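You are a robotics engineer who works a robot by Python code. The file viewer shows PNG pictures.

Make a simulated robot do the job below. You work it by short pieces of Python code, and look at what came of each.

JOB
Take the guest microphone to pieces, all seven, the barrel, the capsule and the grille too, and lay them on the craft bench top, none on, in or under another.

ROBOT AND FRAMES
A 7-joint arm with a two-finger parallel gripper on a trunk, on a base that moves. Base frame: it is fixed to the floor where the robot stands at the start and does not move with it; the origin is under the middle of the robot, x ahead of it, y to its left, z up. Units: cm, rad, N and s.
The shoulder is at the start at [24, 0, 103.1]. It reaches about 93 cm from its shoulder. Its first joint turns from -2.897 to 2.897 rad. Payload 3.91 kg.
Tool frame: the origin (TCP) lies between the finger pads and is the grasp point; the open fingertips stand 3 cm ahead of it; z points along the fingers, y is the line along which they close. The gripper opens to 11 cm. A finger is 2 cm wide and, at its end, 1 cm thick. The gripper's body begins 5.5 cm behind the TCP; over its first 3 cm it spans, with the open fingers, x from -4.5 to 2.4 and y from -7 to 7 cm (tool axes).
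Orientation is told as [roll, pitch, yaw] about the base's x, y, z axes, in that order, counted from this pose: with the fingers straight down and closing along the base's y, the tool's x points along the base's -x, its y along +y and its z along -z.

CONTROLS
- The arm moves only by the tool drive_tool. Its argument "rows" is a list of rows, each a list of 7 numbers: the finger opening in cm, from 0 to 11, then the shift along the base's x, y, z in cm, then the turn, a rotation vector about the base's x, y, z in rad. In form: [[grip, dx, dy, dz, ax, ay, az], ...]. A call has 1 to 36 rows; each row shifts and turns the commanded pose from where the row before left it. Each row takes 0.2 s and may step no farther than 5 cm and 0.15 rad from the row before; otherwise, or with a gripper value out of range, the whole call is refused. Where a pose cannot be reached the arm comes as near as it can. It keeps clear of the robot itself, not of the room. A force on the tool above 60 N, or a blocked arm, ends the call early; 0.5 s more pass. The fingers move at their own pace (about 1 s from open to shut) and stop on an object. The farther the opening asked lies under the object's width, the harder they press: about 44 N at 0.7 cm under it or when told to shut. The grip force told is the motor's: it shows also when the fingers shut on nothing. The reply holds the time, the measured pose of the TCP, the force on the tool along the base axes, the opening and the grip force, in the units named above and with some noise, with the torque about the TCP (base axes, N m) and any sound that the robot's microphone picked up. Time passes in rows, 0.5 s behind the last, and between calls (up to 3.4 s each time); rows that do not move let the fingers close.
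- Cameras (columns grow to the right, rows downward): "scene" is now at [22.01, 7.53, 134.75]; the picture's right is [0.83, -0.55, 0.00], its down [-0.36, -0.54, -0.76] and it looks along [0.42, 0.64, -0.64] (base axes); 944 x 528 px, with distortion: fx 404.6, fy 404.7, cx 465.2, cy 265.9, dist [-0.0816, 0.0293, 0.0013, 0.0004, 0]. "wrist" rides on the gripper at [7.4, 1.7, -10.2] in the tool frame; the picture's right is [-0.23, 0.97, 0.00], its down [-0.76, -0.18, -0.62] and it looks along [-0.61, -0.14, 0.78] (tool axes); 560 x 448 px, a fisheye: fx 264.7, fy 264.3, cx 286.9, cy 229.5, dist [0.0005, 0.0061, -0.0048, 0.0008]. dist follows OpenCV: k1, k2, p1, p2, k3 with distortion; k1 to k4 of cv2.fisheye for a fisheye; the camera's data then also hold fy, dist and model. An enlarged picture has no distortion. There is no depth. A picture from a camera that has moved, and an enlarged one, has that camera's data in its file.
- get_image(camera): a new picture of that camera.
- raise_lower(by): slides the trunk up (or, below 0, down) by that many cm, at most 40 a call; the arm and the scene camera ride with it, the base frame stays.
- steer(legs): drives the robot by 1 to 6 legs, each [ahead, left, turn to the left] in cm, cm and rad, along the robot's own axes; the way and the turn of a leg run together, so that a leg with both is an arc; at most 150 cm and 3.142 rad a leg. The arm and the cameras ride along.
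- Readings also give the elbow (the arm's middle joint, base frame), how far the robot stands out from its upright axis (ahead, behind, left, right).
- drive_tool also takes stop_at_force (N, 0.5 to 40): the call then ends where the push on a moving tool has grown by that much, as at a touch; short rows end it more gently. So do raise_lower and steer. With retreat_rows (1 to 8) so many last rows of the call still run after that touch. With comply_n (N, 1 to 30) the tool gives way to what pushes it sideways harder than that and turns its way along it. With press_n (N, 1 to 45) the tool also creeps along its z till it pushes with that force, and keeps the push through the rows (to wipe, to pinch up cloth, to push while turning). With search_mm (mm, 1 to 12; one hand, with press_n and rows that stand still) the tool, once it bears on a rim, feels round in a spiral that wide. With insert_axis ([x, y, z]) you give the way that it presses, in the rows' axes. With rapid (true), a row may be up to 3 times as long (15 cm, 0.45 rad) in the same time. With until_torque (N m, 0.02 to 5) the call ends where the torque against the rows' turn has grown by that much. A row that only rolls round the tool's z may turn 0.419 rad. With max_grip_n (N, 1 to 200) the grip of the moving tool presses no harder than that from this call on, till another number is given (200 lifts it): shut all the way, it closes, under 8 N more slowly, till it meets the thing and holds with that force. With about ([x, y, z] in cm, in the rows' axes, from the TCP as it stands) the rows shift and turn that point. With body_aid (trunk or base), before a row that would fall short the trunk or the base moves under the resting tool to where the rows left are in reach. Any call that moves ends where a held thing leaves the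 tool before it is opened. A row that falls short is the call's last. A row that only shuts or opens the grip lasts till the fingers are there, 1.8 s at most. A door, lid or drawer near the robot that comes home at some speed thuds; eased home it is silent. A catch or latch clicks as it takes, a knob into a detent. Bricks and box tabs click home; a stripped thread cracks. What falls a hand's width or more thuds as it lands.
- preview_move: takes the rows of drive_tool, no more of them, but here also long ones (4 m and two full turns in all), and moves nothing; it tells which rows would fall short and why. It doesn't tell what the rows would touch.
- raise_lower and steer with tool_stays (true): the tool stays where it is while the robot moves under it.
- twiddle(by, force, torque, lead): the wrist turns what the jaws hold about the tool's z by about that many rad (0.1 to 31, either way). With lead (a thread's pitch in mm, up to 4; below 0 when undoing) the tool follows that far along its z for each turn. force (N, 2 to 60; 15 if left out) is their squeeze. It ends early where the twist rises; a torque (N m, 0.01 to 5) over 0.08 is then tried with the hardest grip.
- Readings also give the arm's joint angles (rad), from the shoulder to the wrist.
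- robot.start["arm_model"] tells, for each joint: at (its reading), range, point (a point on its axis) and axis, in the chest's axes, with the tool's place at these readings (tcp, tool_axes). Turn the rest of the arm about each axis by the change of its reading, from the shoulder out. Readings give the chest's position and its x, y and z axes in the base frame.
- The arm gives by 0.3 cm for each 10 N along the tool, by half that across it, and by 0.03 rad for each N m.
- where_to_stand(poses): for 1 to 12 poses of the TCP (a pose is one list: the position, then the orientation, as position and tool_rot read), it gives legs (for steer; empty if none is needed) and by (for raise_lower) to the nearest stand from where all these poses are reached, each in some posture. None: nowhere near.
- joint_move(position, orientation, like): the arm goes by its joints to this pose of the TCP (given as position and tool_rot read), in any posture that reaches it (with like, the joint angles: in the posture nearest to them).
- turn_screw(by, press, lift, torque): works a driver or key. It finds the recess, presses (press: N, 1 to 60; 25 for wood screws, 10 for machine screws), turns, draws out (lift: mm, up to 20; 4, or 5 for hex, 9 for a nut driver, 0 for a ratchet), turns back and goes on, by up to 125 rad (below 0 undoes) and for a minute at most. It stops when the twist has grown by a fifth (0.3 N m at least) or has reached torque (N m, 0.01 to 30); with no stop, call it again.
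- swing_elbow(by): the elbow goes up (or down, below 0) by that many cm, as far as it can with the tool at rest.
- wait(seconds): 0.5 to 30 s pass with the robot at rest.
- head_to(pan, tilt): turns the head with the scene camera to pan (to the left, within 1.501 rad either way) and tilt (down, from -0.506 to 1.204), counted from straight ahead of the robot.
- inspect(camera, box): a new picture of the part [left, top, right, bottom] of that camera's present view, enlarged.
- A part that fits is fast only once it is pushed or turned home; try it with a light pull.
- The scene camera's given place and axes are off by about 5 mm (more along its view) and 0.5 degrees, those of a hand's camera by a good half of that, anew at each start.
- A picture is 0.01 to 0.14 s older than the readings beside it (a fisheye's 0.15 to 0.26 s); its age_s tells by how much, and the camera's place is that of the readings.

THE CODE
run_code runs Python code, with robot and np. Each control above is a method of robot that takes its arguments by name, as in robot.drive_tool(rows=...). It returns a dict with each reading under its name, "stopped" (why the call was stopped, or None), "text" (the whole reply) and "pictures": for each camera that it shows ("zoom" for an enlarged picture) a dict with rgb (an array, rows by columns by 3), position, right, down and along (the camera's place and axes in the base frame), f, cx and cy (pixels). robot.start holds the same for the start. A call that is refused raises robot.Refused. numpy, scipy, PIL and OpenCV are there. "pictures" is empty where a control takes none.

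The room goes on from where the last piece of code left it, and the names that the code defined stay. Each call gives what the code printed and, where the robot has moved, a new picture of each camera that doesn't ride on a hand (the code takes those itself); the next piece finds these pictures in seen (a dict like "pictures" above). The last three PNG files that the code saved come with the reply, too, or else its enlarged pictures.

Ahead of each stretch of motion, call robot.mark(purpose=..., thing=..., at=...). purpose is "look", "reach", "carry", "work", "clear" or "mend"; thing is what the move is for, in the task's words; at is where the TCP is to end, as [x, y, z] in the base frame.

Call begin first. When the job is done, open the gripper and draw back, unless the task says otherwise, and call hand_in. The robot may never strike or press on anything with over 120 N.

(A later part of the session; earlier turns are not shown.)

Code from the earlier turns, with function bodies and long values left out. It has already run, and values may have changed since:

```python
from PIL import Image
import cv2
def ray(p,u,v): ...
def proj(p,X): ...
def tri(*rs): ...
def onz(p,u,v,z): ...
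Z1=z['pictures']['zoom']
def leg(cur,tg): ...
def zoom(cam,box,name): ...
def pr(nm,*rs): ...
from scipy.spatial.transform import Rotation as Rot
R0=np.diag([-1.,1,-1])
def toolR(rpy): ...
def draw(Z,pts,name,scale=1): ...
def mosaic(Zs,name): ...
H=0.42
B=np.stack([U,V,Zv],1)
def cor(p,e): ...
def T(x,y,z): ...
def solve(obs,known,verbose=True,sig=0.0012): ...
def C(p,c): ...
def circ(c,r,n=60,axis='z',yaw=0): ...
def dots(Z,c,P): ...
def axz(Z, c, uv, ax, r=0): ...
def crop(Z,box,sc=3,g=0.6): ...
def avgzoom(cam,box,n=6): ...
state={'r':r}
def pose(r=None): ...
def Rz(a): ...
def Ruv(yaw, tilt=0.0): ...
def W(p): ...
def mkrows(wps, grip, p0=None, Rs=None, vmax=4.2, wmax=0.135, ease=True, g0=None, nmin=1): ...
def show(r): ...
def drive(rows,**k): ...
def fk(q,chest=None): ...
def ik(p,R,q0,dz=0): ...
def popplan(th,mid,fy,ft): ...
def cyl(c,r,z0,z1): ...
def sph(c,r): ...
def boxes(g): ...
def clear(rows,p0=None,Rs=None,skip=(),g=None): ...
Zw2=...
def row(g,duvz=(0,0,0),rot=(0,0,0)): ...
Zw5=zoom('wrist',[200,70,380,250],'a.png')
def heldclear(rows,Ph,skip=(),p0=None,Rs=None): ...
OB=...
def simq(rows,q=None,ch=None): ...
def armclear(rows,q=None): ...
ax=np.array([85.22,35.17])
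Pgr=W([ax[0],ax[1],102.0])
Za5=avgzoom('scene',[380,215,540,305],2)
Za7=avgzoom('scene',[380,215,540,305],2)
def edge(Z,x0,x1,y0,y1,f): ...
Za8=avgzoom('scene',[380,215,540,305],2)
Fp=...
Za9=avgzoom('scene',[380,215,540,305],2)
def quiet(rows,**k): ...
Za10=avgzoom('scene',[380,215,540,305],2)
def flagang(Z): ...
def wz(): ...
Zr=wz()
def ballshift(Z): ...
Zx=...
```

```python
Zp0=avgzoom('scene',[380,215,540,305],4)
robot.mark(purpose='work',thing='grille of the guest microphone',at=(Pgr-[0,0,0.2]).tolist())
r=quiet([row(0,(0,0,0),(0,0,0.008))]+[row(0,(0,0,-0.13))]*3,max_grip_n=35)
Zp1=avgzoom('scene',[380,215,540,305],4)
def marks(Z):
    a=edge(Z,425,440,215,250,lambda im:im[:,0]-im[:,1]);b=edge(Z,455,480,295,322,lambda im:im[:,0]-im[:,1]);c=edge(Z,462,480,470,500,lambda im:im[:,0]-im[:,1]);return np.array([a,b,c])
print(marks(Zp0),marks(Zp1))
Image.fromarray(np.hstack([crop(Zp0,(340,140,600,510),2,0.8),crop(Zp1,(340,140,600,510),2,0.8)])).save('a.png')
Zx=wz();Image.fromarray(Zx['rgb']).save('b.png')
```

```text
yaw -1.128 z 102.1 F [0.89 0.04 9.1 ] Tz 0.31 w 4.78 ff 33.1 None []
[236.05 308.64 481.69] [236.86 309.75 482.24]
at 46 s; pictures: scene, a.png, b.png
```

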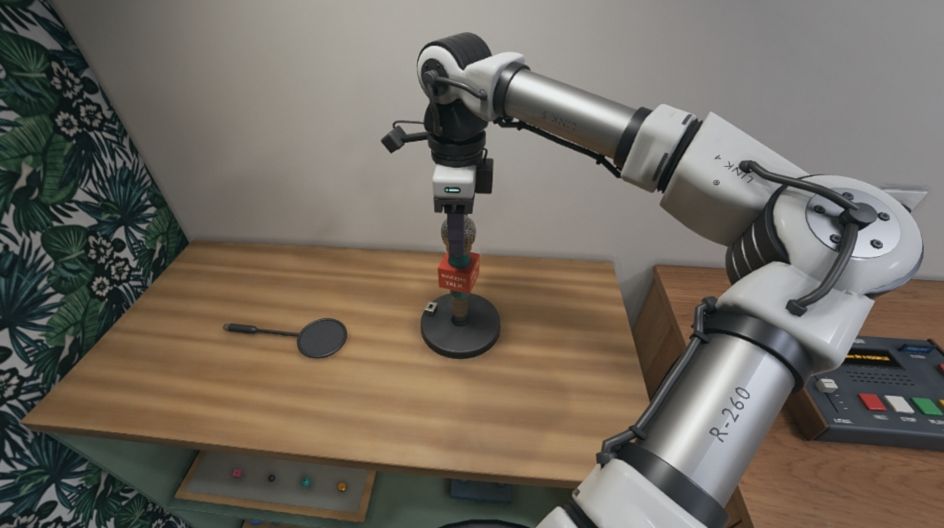

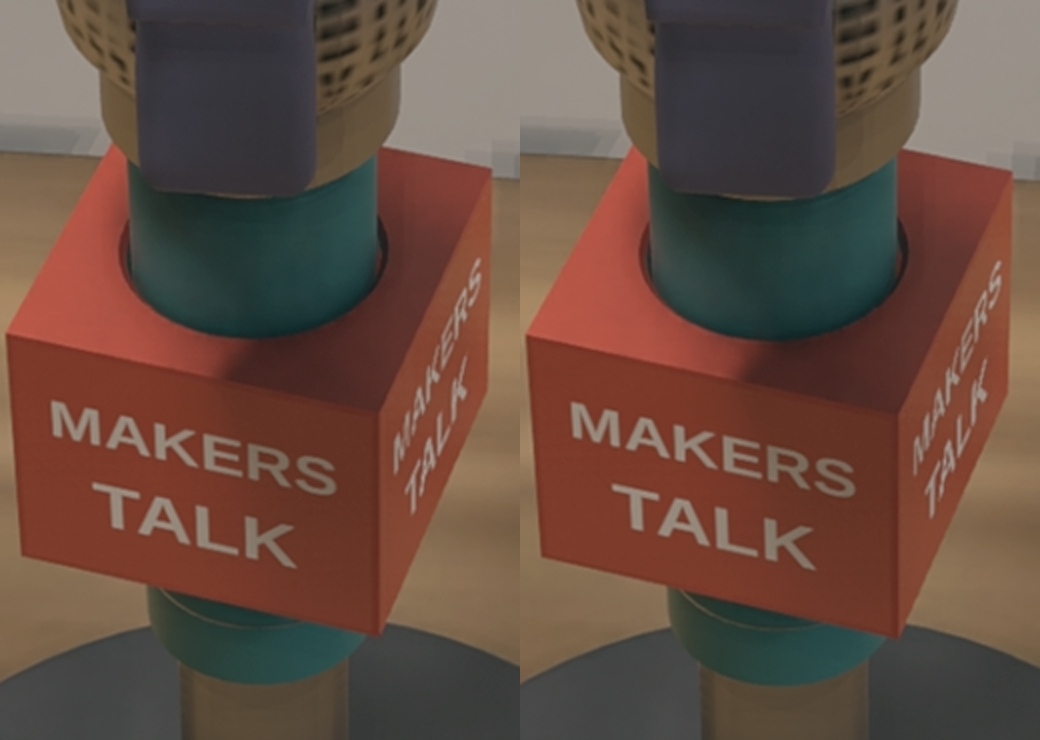

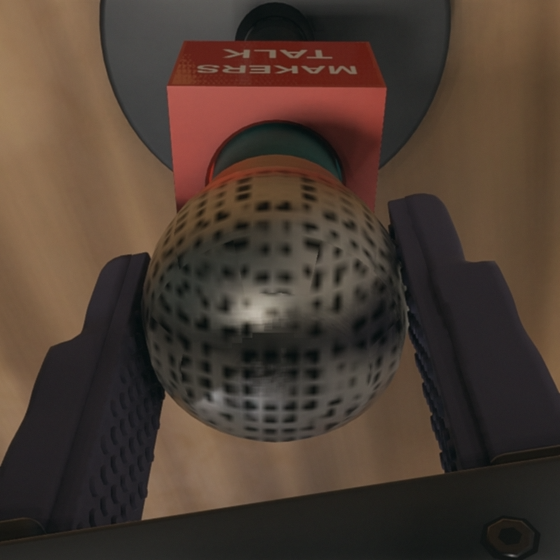

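```python
Zx=avgzoom('scene',[400,450,560,528],3);Image.fromarray(crop(Zx,(0,0,944,523),1,0.6)).save('a.png')
Image.fromarray(np.hstack([crop(Zw2,(220,170,440,430),3,0.6),crop(Zw5,(170,140,390,400),3,0.6)])).save('b.png')
Image.fromarray(np.hstack([crop(Z1,(380,170,550,430),3,0.7),crop(Za7,(370,130,600,520),2,0.7)])).save('c.png')
```

```text
at 46 s; pictures: a.png, b.png, c.png
```

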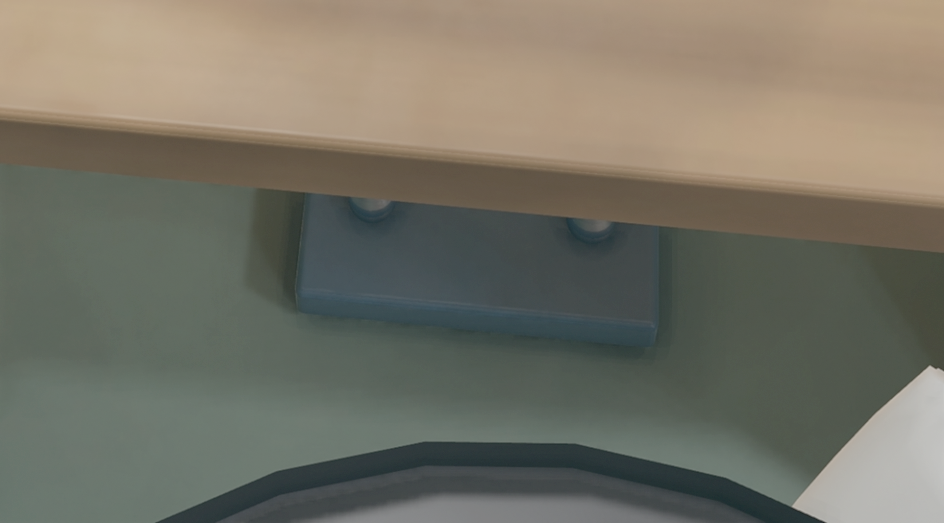

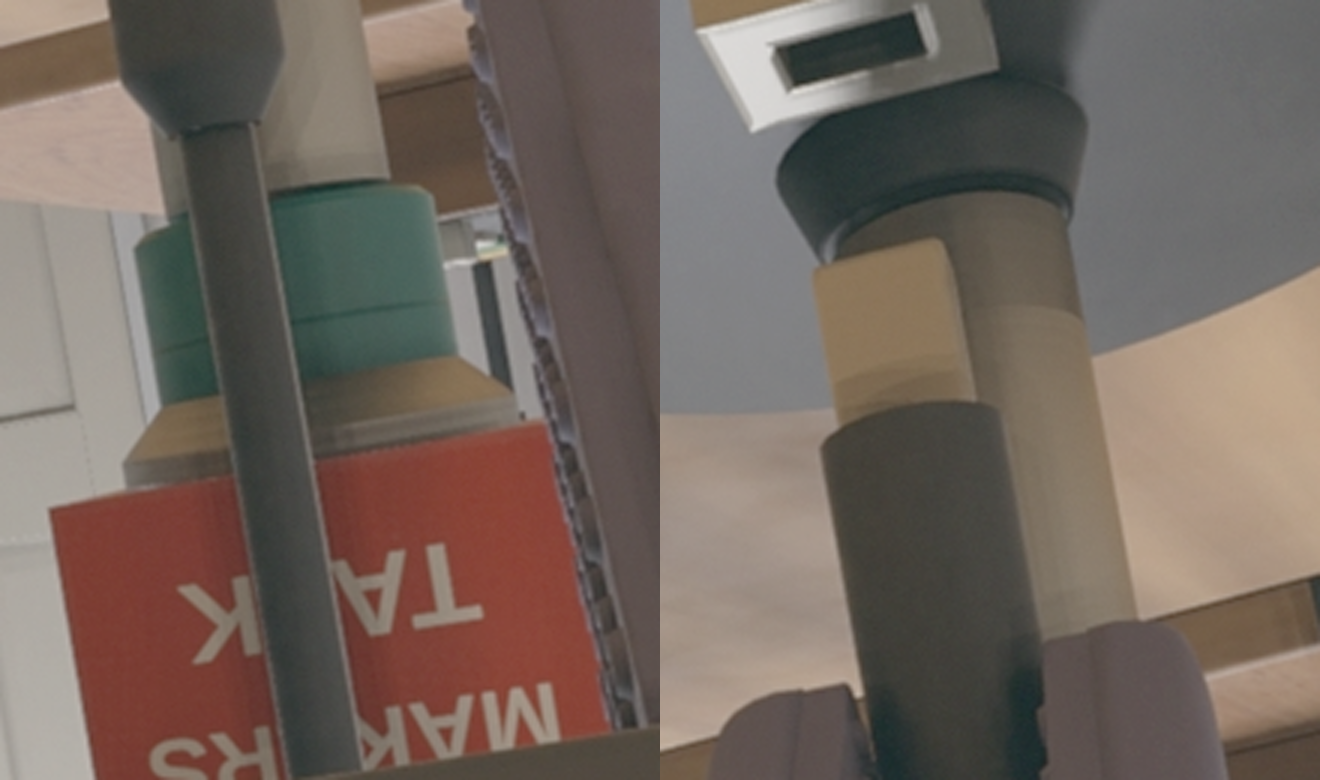

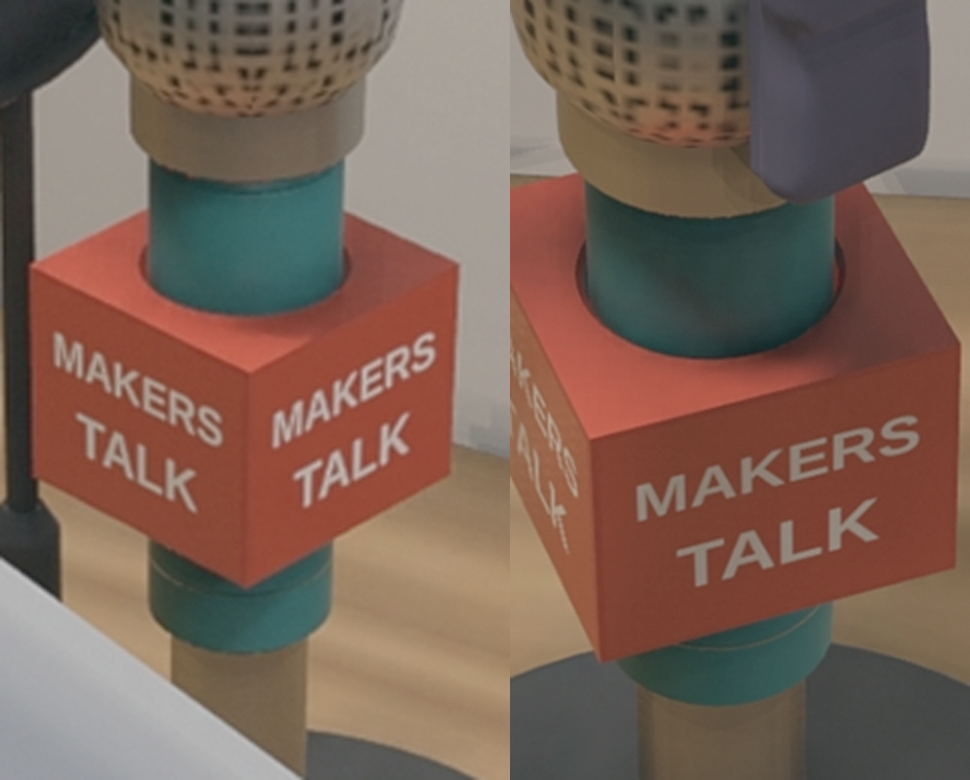

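```python
def flagang(Z):
    im=Z['rgb'].astype(float);xs=[];ys=[]
    for x in range(190,370,4):
        s=cv2.GaussianBlur(im[:,x-2:x+2,0].mean(1)[:,None],(1,5),1)[:,0]
        g=np.gradient(s);g[:68]=0;g[112:]=0;k=g.argmax();w=np.clip(g[k-2:k+3],0,None)
        if w.sum()>0: xs.append(x);ys.append((np.arange(k-2,k+3)*w).sum()/w.sum())
    xs=np.array(xs);ys=np.array(ys);m=np.ones(len(xs),bool)
    for it in range(3):
        c=np.polyfit(xs[m],ys[m],1);e=np.abs(np.polyval(c,xs)-ys);m=e<=max(np.percentile(e,75),0.3)
    return round(float(c[0]),4),round(float(np.polyval(c,280)),1)
Zr=wz();print(flagang(Zr))
robot.mark(purpose='work',thing='grille of the guest microphone',at=Pgr.tolist())
for i in range(3):
    r=quiet([row(0,(0,0,0),(0,0,0.02))]*3)
    Zx=wz();print('   flag',flagang(Zx),'ball',ballshift(Zx))
    if abs(r['ft_torque'][2])>0.6 or 'heard' in r['text']: break
Image.fromarray(np.hstack([Zr['rgb'],Zx['rgb']])).save('a.png')
```

```text
(0.0077, 86.3)
yaw -1.083 z 102.1 F [ 2.06 -0.04  8.5 ] Tz -0.27 w 4.78 ff 33.5 None []
   flag (0.0089, 86.7) ball (0, 0, 1.0)
yaw -1.026 z 102.1 F [0.97 0.45 9.6 ] Tz -0.28 w 4.78 ff 32.8 None []
   flag (0.0143, 87.0) ball (1, 0, 1.0)
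yaw -0.965 z 102.1 F [2.89 0.35 9.2 ] Tz -0.3 w 4.78 ff 32.7 None []
   flag (0.0159, 86.9) ball (1, 0, 0.99)
at 48 s; pictures: scene, a.png
```

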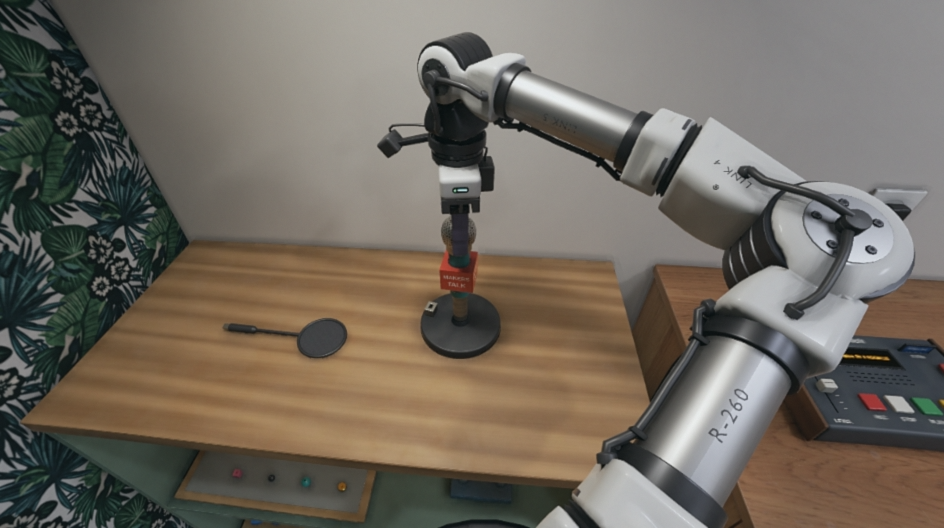

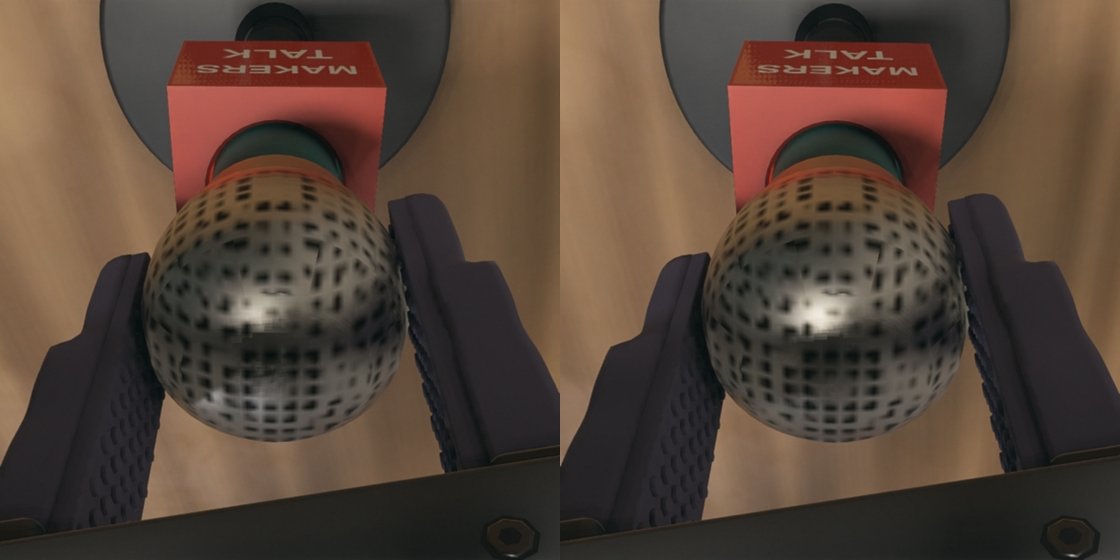

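```python
Zq0=avgzoom('scene',[380,272,540,362],4)
robot.mark(purpose='work',thing='grille of the guest microphone',at=Pgr.tolist())
r=quiet([row(0,(0,0,0.08),(0,0,0.1))]*3)
r=quiet([row(0,(0,0,0.003),(0,0,0.1))]*17,until_torque=0.2)
show(r)
Zq1=avgzoom('scene',[380,272,540,362],4)
Image.fromarray(np.hstack([crop(Zq0,(400,80,560,340),3),crop(Zq1,(400,80,560,340),3)])).save('a.png')
for Zx in (Zq0,Zq1):
    e1=edge(Zx,468,486,135,170,lambda im:im[:,0]-im[:,1]);e2=edge(Zx,460,500,492,520,lambda im:im[:,0]);print(e1,e2,e2-e1)
Zx=wz();print('   flag',flagang(Zx),'ball',ballshift(Zx));Image.fromarray(Zx['rgb']).save('b.png')
```

```text
yaw -0.656 z 102.11 F [3.79 1.37 4.3 ] Tz -0.1 w 4.78 ff 33.7 None []
yaw 1.045 z 102.15 F [3.58 1.14 5.2 ] Tz -0.03 w 4.78 ff 33.0 None []
t 52.7 uvz [ 85.23  35.25 102.15] rot [0.0, -0.002, 1.045] F [3.58 1.14 5.2 ] T [-0.04  0.04 -0.03] w 4.78 ff 33.0 
  q [0.784, 1.801, -1.243, 1.792, -1.265, 1.829, -2.679] elbow [ 66.5    6.29 112.05] stopped None
  > joints allow a turn about the tool's z of: [5.76, -0.349]
  > stops so far: 1
150.80709777654613 505.2176833740228 354.41058559747665
151.361236298294 507.0772150140052 355.71597871571123
   flag (0.0152, 87.0) ball (1, 0, 0.98)
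at 53 s; pictures: scene, a.png, b.png
```

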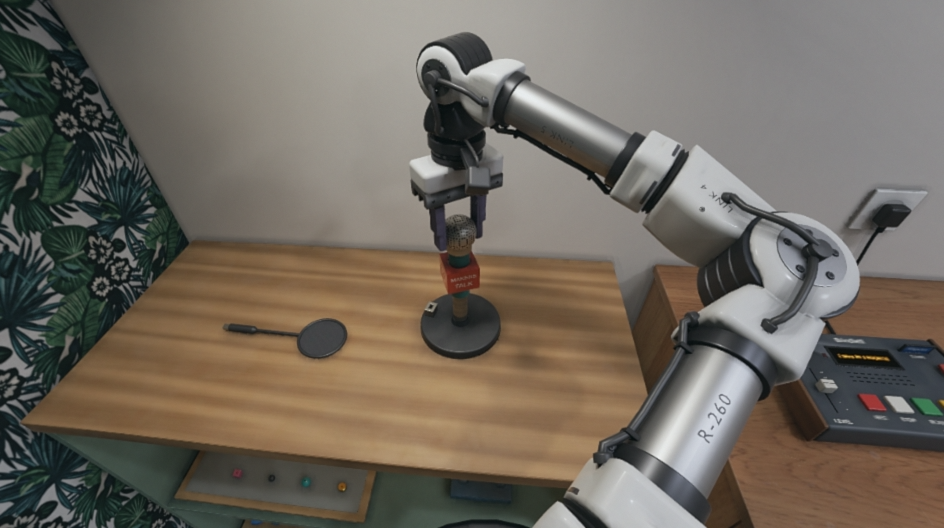

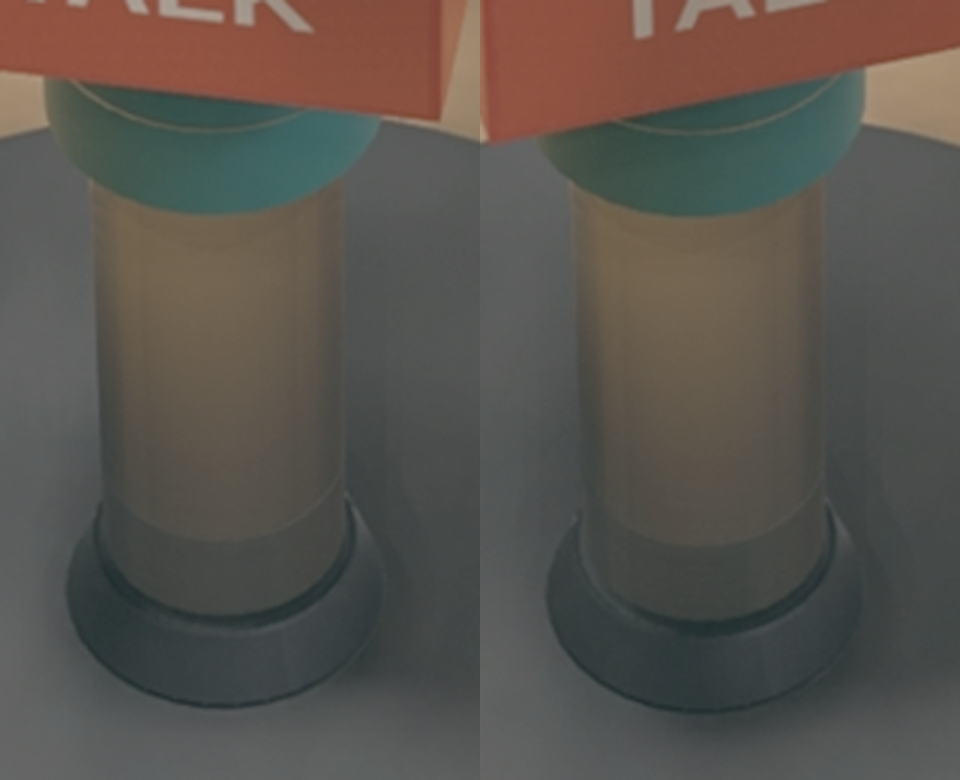

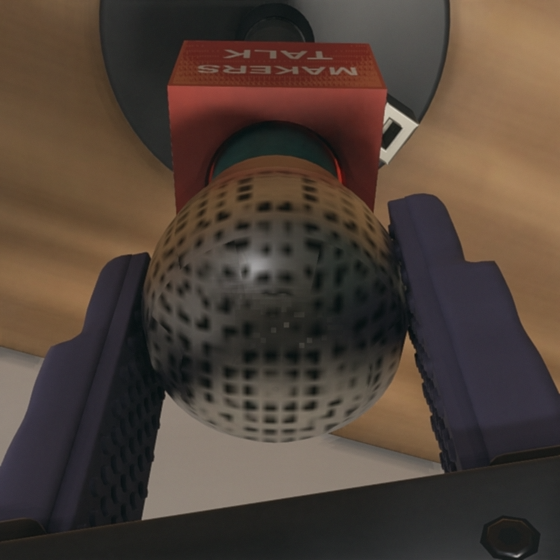

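```python
robot.mark(purpose='work',thing='barrel of the guest microphone',at=(Pgr+[0,0,0.8]).tolist())
r=robot.twiddle(by=-16,force=22,lead=-1.8);state['r']=r;show(r)
Zq2=avgzoom('scene',[380,272,540,362],3)
Image.fromarray(np.hstack([crop(Zq1,(400,60,560,340),3),crop(Zq2,(400,60,560,340),3)])).save('a.png')
Zx=wz();Image.fromarray(Zx['rgb']).save('b.png')
```

```text
t 124.8 uvz [ 85.37  35.19 102.43] rot [0.013, -0.012, 1.049] F [-0.02 -0.54  0.1 ] T [-0.01  0.03  0.01] w 7.18 ff 0.0 
  q [0.773, 1.77, -1.199, 1.784, -1.279, 1.866, -2.676] elbow [ 66.46   6.32 111.2 ] stopped None
  > mean force: [-0.03, 0.24, 0.02]
  > stops so far: 1
  > fingers rolled: -15.708
  > strokes: 6
at 125 s; pictures: scene, a.png, b.png
```

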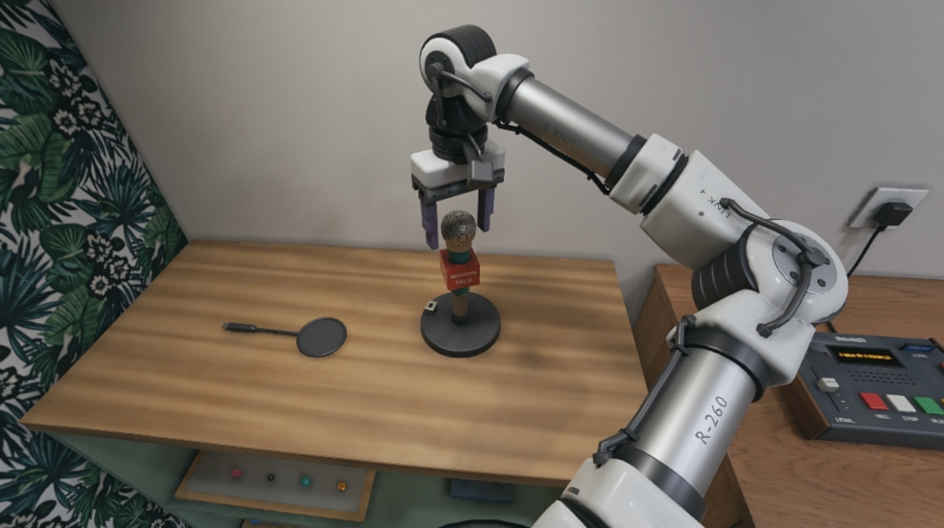

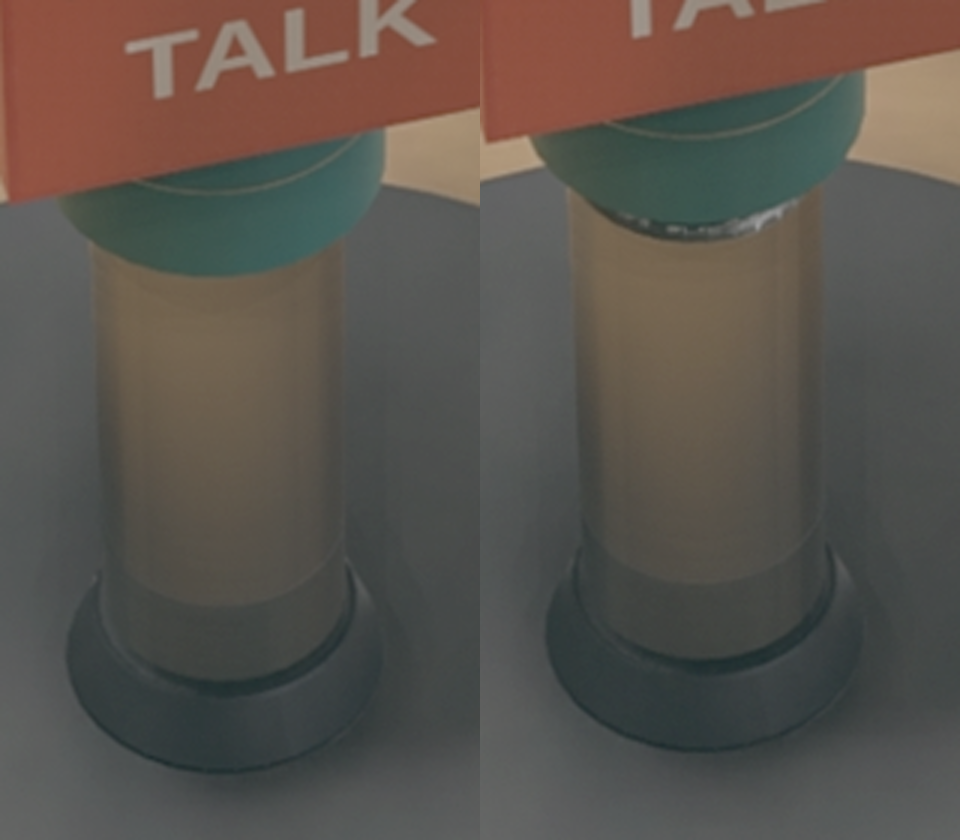

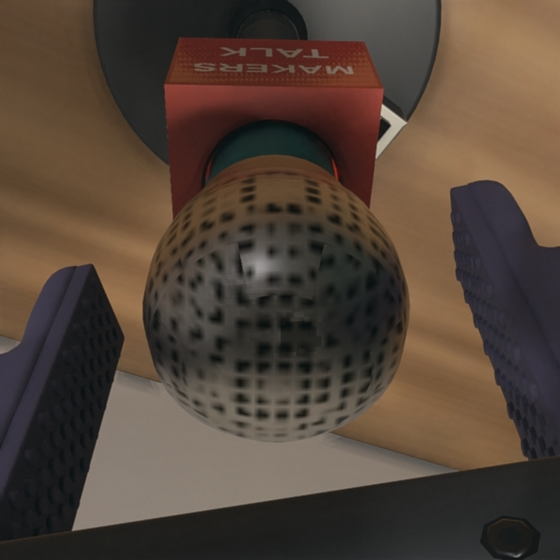

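```python
def roll(g,a,step=0.4):
    # turn about the vertical by a (anticlockwise from above > 0), eased
    n=int(np.ceil(abs(a)/step))+1;w=np.ones(n);w[0]=w[-1]=0.5;w=w/w.sum()*a
    return [[float(g),0,0,0,0,0,float(x)] for x in w]
p,R=pose();yaw=state['r']['tool_rot'][2]
fix=Rot.from_matrix(Rz(yaw)@R0@R.T).as_rotvec()
robot.mark(purpose='work',thing='barrel of the guest microphone',at=(p+[0,0,0.3]).tolist())
rows=[[6.5,0,0,0]+[float(x) for x in fix+[0,0,-0.1]]]+roll(6.5,-4.9)+[row(0)]
try:
    print(robot.preview_move(rows=rows)['text'])
    r=drive(rows,max_grip_n=25)
    r=quiet([row(0,(0,0,0.12))]*2)
except robot.Refused as e: print('refused',e)
```

```text
every row is in reach
t 129.5 uvz [ 85.27  35.34 102.55] rot [-0.002, -0.001, 2.326] F [ 2.39 -0.3   0.2 ] T [-0.01 -0.14 -0.02] w 4.87 ff 25.5 
  q [0.833, 1.979, -1.354, 1.78, -1.126, 1.677, 2.253] elbow [ 63.68   6.43 117.58] stopped None
  > joints allow a turn about the tool's z of: [0.698, -5.236]
  > stops so far: 1
yaw 2.326 z 102.55 F [ 1.69  0.34 -4.8 ] Tz 0.03 w 4.87 ff 25.2 None []
at 130 s; pictures: scene
```

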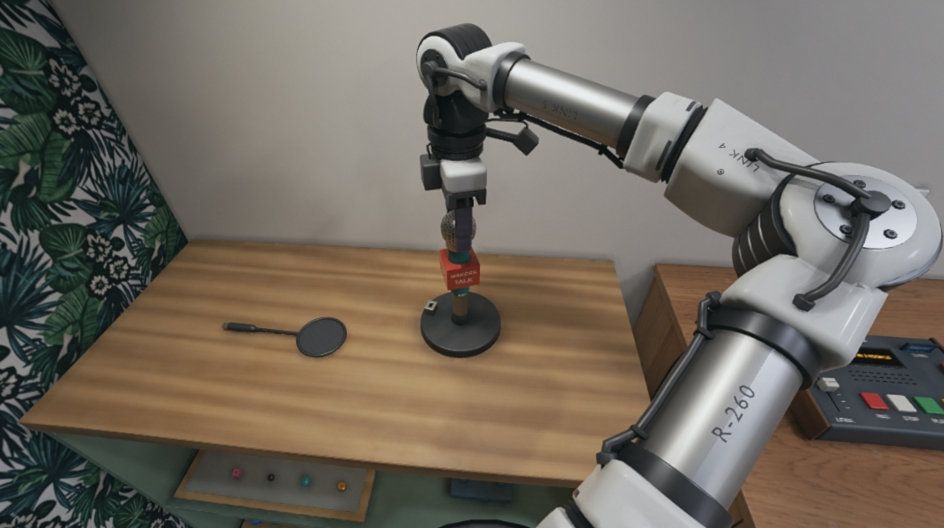

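```python
z0=state['r']['position'][2];turned=0
for a in (1.7,3.2):
    r=quiet([row(0,(0,0,0.025*a))]+roll(0,a));turned+=a
    if r['contact_force'][2]>-2.8 or 'heard' in r['text'] or r['stopped']: break
show(r)
Zq3=avgzoom('scene',[380,272,540,362],3)
Image.fromarray(np.hstack([crop(Zq2,(400,60,560,340),3),crop(Zq3,(400,60,560,340),3)])).save('a.png')
```

```text
yaw -2.252 z 102.72 F [-0.39  1.82 -4.8 ] Tz -0.07 w 4.87 ff 25.8 None []
yaw 0.946 z 102.63 F [ 1.54  0.52 -5.8 ] Tz -0.01 w 4.87 ff 25.2 None []
t 134.5 uvz [ 85.32  35.27 102.63] rot [-0.001, -0.004, 0.946] F [ 1.54  0.52 -5.8 ] T [-0.01 -0.06 -0.01] w 4.87 ff 25.2 
  q [0.791, 1.838, -1.25, 1.782, -1.236, 1.813, -2.592] elbow [ 65.99   6.48 113.34] stopped None
  > joints allow a turn about the tool's z of: [5.76, -0.349]
  > stops so far: 1
at 135 s; pictures: scene, a.png
```

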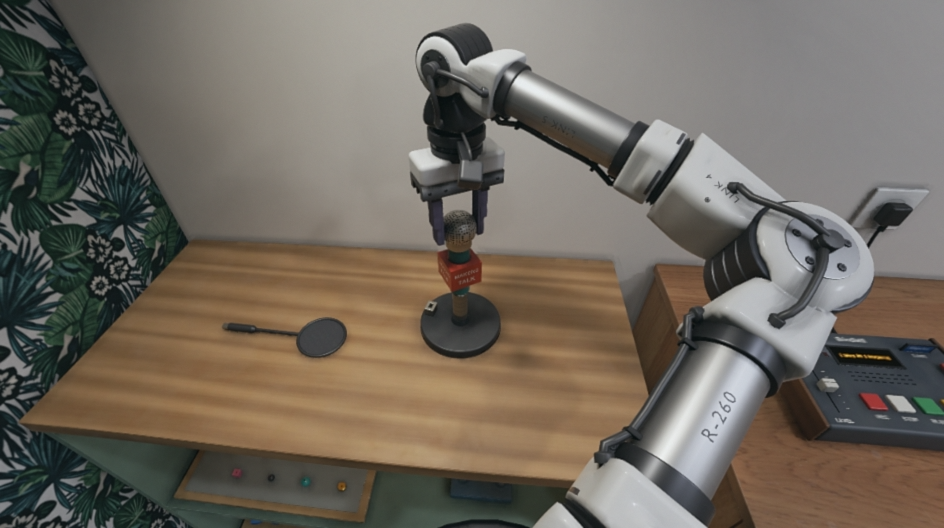

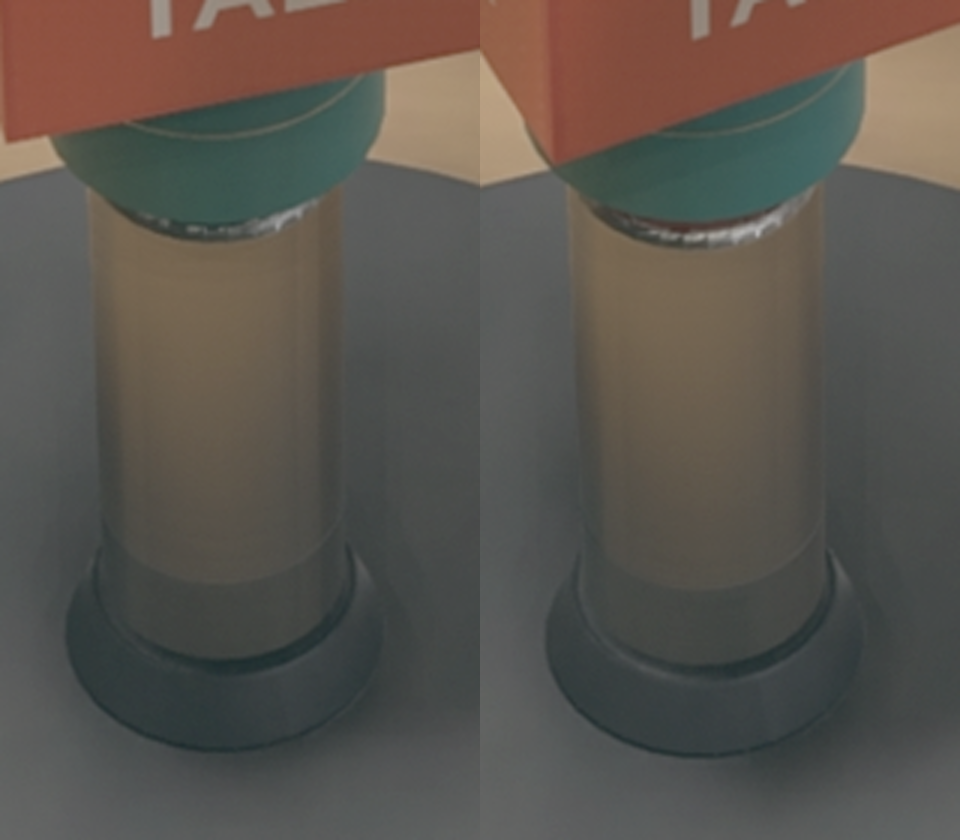

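```python
def stroke(parts,gopen=6.0,back=5.1,pull=0.24,force=25,free=-2.8):
    Fz=state['r']['contact_force'][2]
    r=quiet([row(0,(0,0,Fz/24)),row(gopen)]+roll(gopen,-back)+[row(0)],max_grip_n=force)
    first=True;tot=0
    for a in parts:
        r=quiet([row(0,(0,0,0.021*a+(pull if first else 0)))]+roll(0,a));first=False;tot+=a
        if r['contact_force'][2]>free or 'heard' in r['text'] or r['stopped']: return True,tot
    return False,tot
robot.mark(purpose='work',thing='barrel of the guest microphone',at=(pose()[0]+[0,0,0.1]).tolist())
off,tot=stroke((2.6,2.5));print(off,tot)
Zq4=avgzoom('scene',[380,272,540,362],3)
Image.fromarray(np.hstack([crop(Zq3,(400,60,560,340),3),crop(Zq4,(400,60,560,340),3)])).save('a.png')
```

```text
yaw 2.125 z 102.71 F [1.13 0.81 0.4 ] Tz 0.04 w 4.9 ff 25.7 None []
yaw -1.548 z 102.88 F [ 0.08  0.18 -3.  ] Tz 0.01 w 4.9 ff 25.5 None []
yaw 0.944 z 103.05 F [-0.45 -0.02 -2.7 ] Tz 0.03 w 4.86 ff 25.4 None []
True 5.1
at 144 s; pictures: scene, a.png
```

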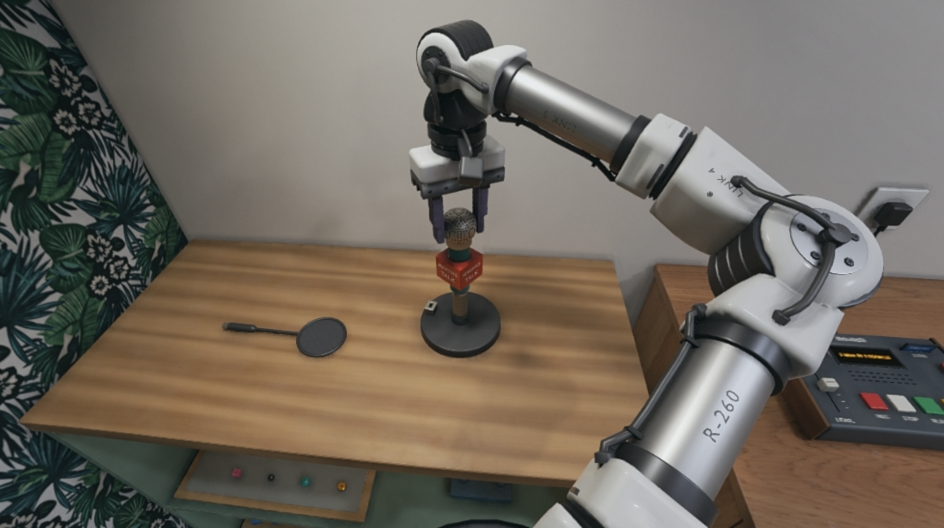

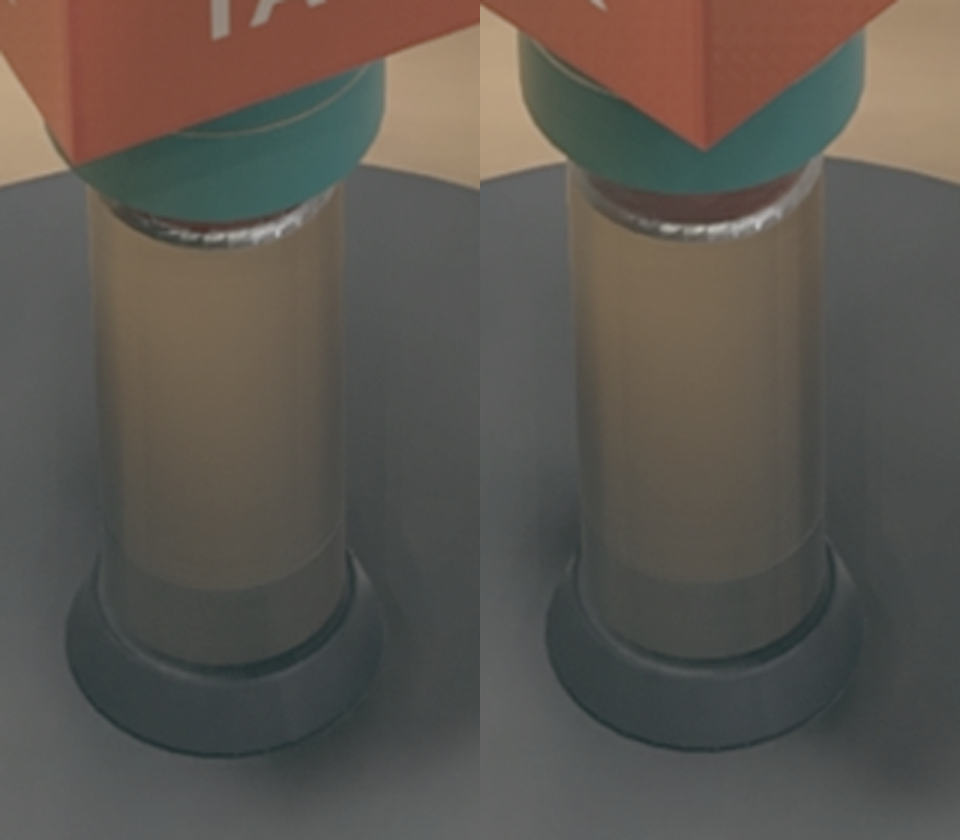

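```python
OB={'stem':cyl(ax,1.2,82,90.3),'foot':OB['foot'],'poplaid':OB['poplaid']}
spot=np.array([73.0,37.0])
robot.mark(purpose='carry',thing='barrel of the guest microphone',at=W([spot[0],spot[1],93.3]).tolist())
r=drive([row(0,(0,0,0.3)),row(0,(0,0,0.6))],max_grip_n=40)
if r['contact_force'][2]>-4.5:
    p,R=pose();y0=r['tool_rot'][2]-H
    rows=mkrows([(p+[0,0,1.6],Ruv(y0-0.12)),(W([79,36.2,104.5]),Ruv(y0-0.7)),(W([73.6,36.9,99.5]),Ruv(y0-1.4)),(W([spot[0],spot[1],94.3]),Ruv(y0-1.9))],0,vmax=3)
    Pun=np.vstack([cyl([0,0],1.6,-13.2,-4),cyl([0,0],3.5,-10.7,-6.7)])@R
    print(len(rows));clear(rows,g=4.9);heldclear(rows,Pun);armclear(rows)
    pv=robot.preview_move(rows=rows)['text'];print(pv)
Zq5=zoom('scene',[380,245,540,335],'a.png')
```

```text
t 145.3 uvz [ 85.27  35.17 104.  ] rot [0.002, -0.001, 0.941] F [ 0.46  0.78 -3.1 ] T [-0.03 -0.03  0.04] w 4.89 ff 43.2 
  q [0.792, 1.874, -1.248, 1.756, -1.201, 1.813, -2.604] elbow [ 65.47   6.59 114.38] stopped None
  > joints allow a turn about the tool's z of: [5.76, -0.349]
  > stops so far: 1
17
{'stem': (7.6, 'f1u', 16)}
held {'bench': (1.1, 16), 'stem': (0.8, 0), 'foot': (2.6, 16)}
arm axis {} end q [ 1.01  2.16 -1.45  2.27 -1.03  1.29 -0.55] elbow [ 57.98   5.36 123.13]
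every row is in reach
at 145 s; pictures: scene, a.png
```

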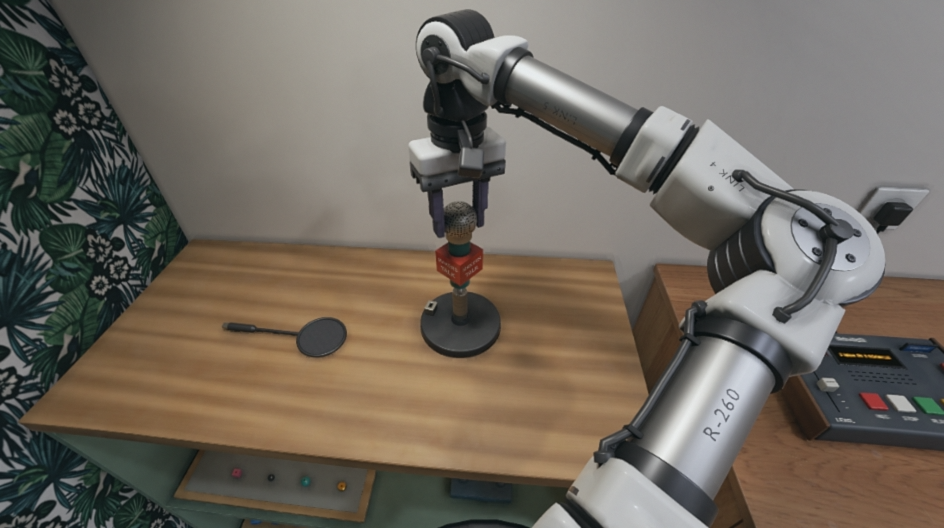

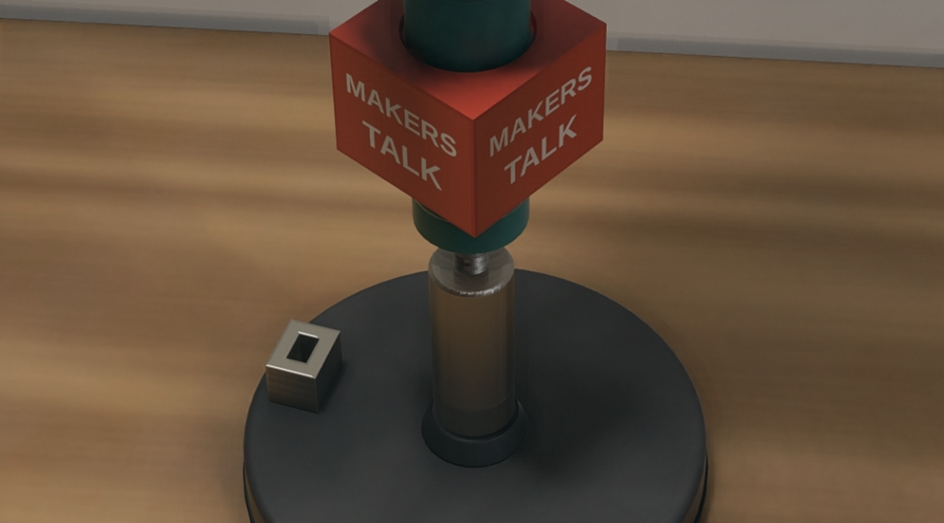

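```python
r=drive(rows)
if r['stopped'] is None:
    r=drive([row(0,(0,0,-0.25))]*7,stop_at_force=4)
Zq6=zoom('scene',[350,290,550,440],'a.png')
Zr=wz();Image.fromarray(Zr['rgb']).save('b.png')
```

```text
t 149.0 uvz [73.15 36.98 94.12] rot [-0.004, -0.001, -0.957] F [-0.73 -0.66 -3.  ] T [ 0.01  0.02 -0.02] w 4.89 ff 43.3 
  q [0.951, 1.887, -1.346, 2.264, -1.185, 1.539, -0.424] elbow [ 61.64   2.68 114.64] stopped None
  > joints allow a turn about the tool's z of: [3.491, -2.618]
  > stops so far: 1
t 150.5 uvz [73.11 37.12 93.46] rot [-0.002, -0.002, -0.954] F [-0.6  -0.61 -2.3 ] T [-0.01 -0.01  0.02] w 4.89 ff 43.1 
  q [0.951, 1.88, -1.361, 2.274, -1.201, 1.529, -0.421] elbow [ 61.92   2.69 114.38] stopped stopped in row 5: the force on the tool changed by as much as was asked; the commanded pose now lies on the row's line, as far along as the tool got
  > joints allow a turn about the tool's z of: [3.491, -2.618]
  > stops so far: 1
  > stopped in row 5: the force on the tool changed by as much as was asked; the commanded pose now lies on the row's line, as far along as the tool got
at 151 s; pictures: scene, a.png, b.png
```

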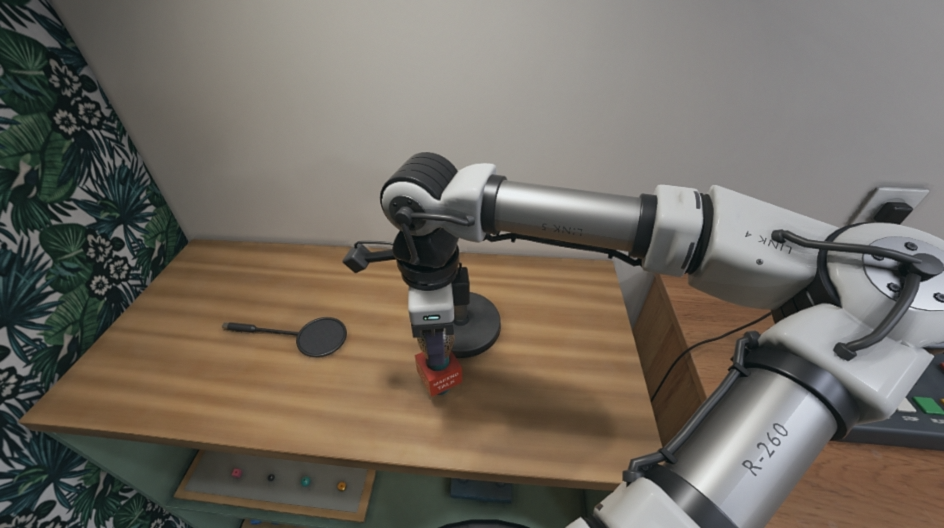

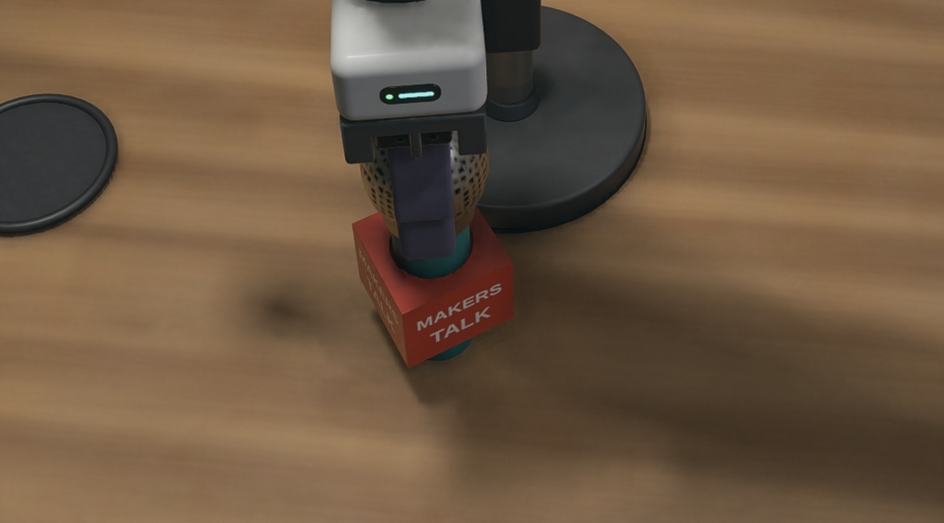

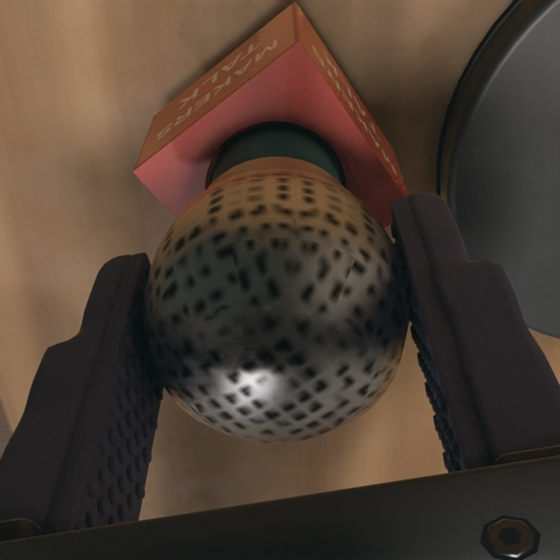

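```python
robot.mark(purpose='work',thing='grille of the guest microphone',at=pose()[0].tolist())
r=quiet([row(0,(0,0,-0.3))]*4,max_grip_n=200)
Fz=r['contact_force'][2]
if Fz<32 and r['stopped'] is None:
    r=quiet([row(0,(0,0,-(35-Fz)/26/2))]*2)
Zr=wz();Zq6=zoom('scene',[385,330,495,410],'c.png')
if r['stopped'] is None:
    for i in range(2):
        r=quiet([row(0,(0,0,0),(0,0,0.025))]*4,until_torque=0.9)
        Zx=wz();print(ballshift(Zx))
        if r['stopped']: break
show(r)
Zq7=zoom('scene',[385,330,495,410],'c.png')
Image.fromarray(np.hstack([Zr['rgb'],Zx['rgb']])).save('a.png')
Image.fromarray(np.hstack([Zq6['rgb'][:,220:720],Zq7['rgb'][:,220:720]])).save('c.png')
```

```text
yaw -0.95 z 93.37 F [ 0.62 -0.82 24.3 ] Tz 0.18 w 4.87 ff 43.0 None []
yaw -0.95 z 93.32 F [-2.33 -1.04 31.5 ] Tz 0.1 w 4.9 ff 42.7 None []
yaw -0.863 z 93.12 F [ 0.52 -1.77 32.9 ] Tz -0.16 w 4.9 ff 42.9 None []
(2, 1, 0.98)
yaw -0.766 z 93.1 F [ 0.99 -1.21 32.4 ] Tz -0.16 w 4.86 ff 42.7 None []
(2, 2, 0.98)
t 154.5 uvz [73.16 37.05 93.1 ] rot [0.004, -0.002, -0.766] F [ 0.99 -1.21 32.4 ] T [-0.09  0.01 -0.16] w 4.86 ff 42.7 
  q [0.942, 1.85, -1.361, 2.274, -1.227, 1.545, -0.595] elbow [ 62.25   2.28 113.53] stopped None
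  > joints allow a turn about the tool's z of: [3.665, -2.443]
  > stops so far: 1
at 154 s; pictures: scene, a.png, c.png
```

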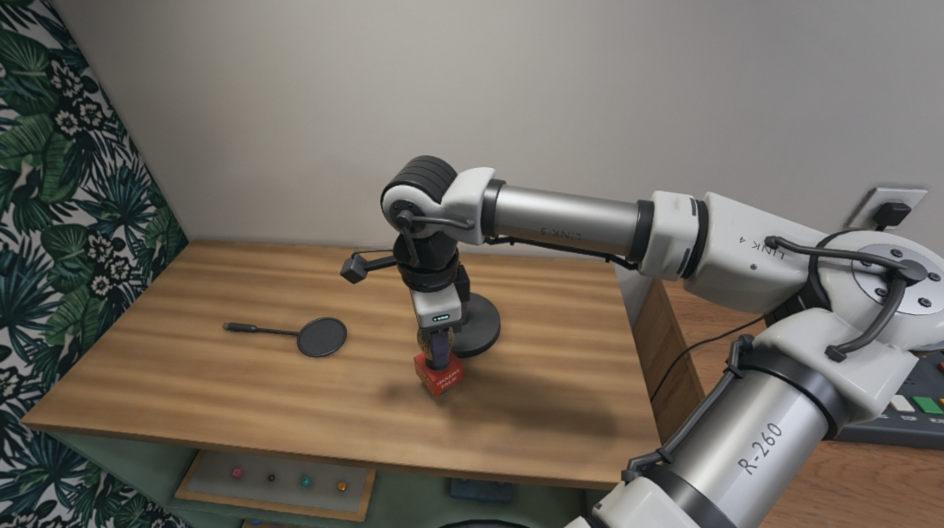

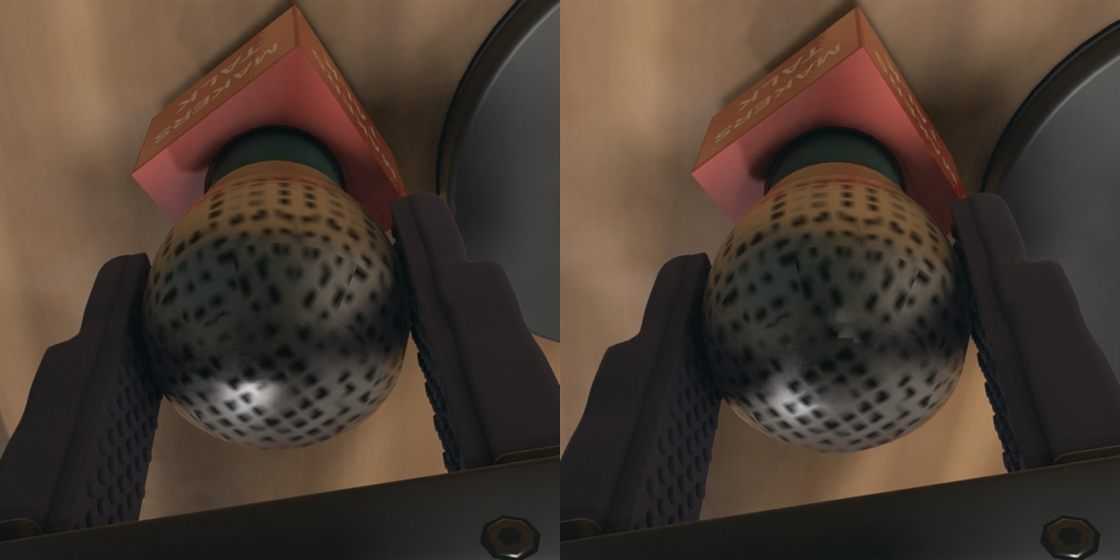

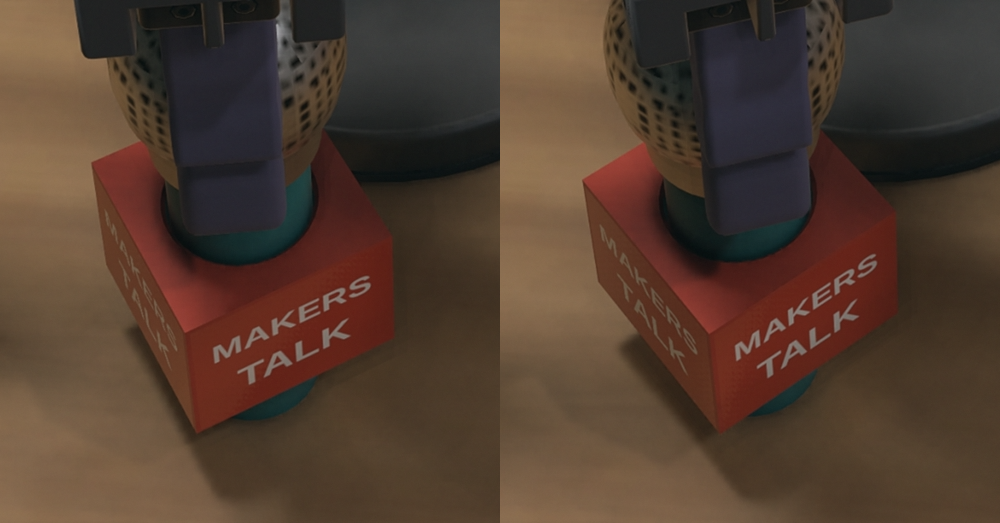

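```python
Zc_=C(Zx,'w')
cs=np.array([onz(Zc_,*uv,86.5) for uv in [(131,175),(296,38)]])@B
print(cs,np.linalg.norm(cs[0]-cs[1]))
e=cs[1]-cs[0];fy=np.arctan2(e[1],e[0]);print('flag edge angle',fy,'mod',fy%(np.pi/2),'hand',state['r']['tool_rot'][2]-H)
Zs_=C(Zq7,'s');cs2=np.array([onz(Zs_,*uv,86.5) for uv in [(303,181),(430,333),(616,213)]])@B;print(cs2,(cs2[0]+cs2[2])/2)
e=cs2[2]-cs2[1];print(np.arctan2(e[1],e[0])%(np.pi/2))
```

```text
[[69.44 36.89 86.5 ]
 [72.85 40.59 86.5 ]] 5.038079344563244
flag edge angle 0.8273495727879315 mod 0.8273495727879315 hand -1.186
[[73.01 40.52 86.5 ]
 [69.5  37.04 86.5 ]
 [72.92 33.46 86.5 ]] [72.97 36.99 86.5 ]
0.7626780365041959
at 154 s; pictures: none, as the robot has not moved
```

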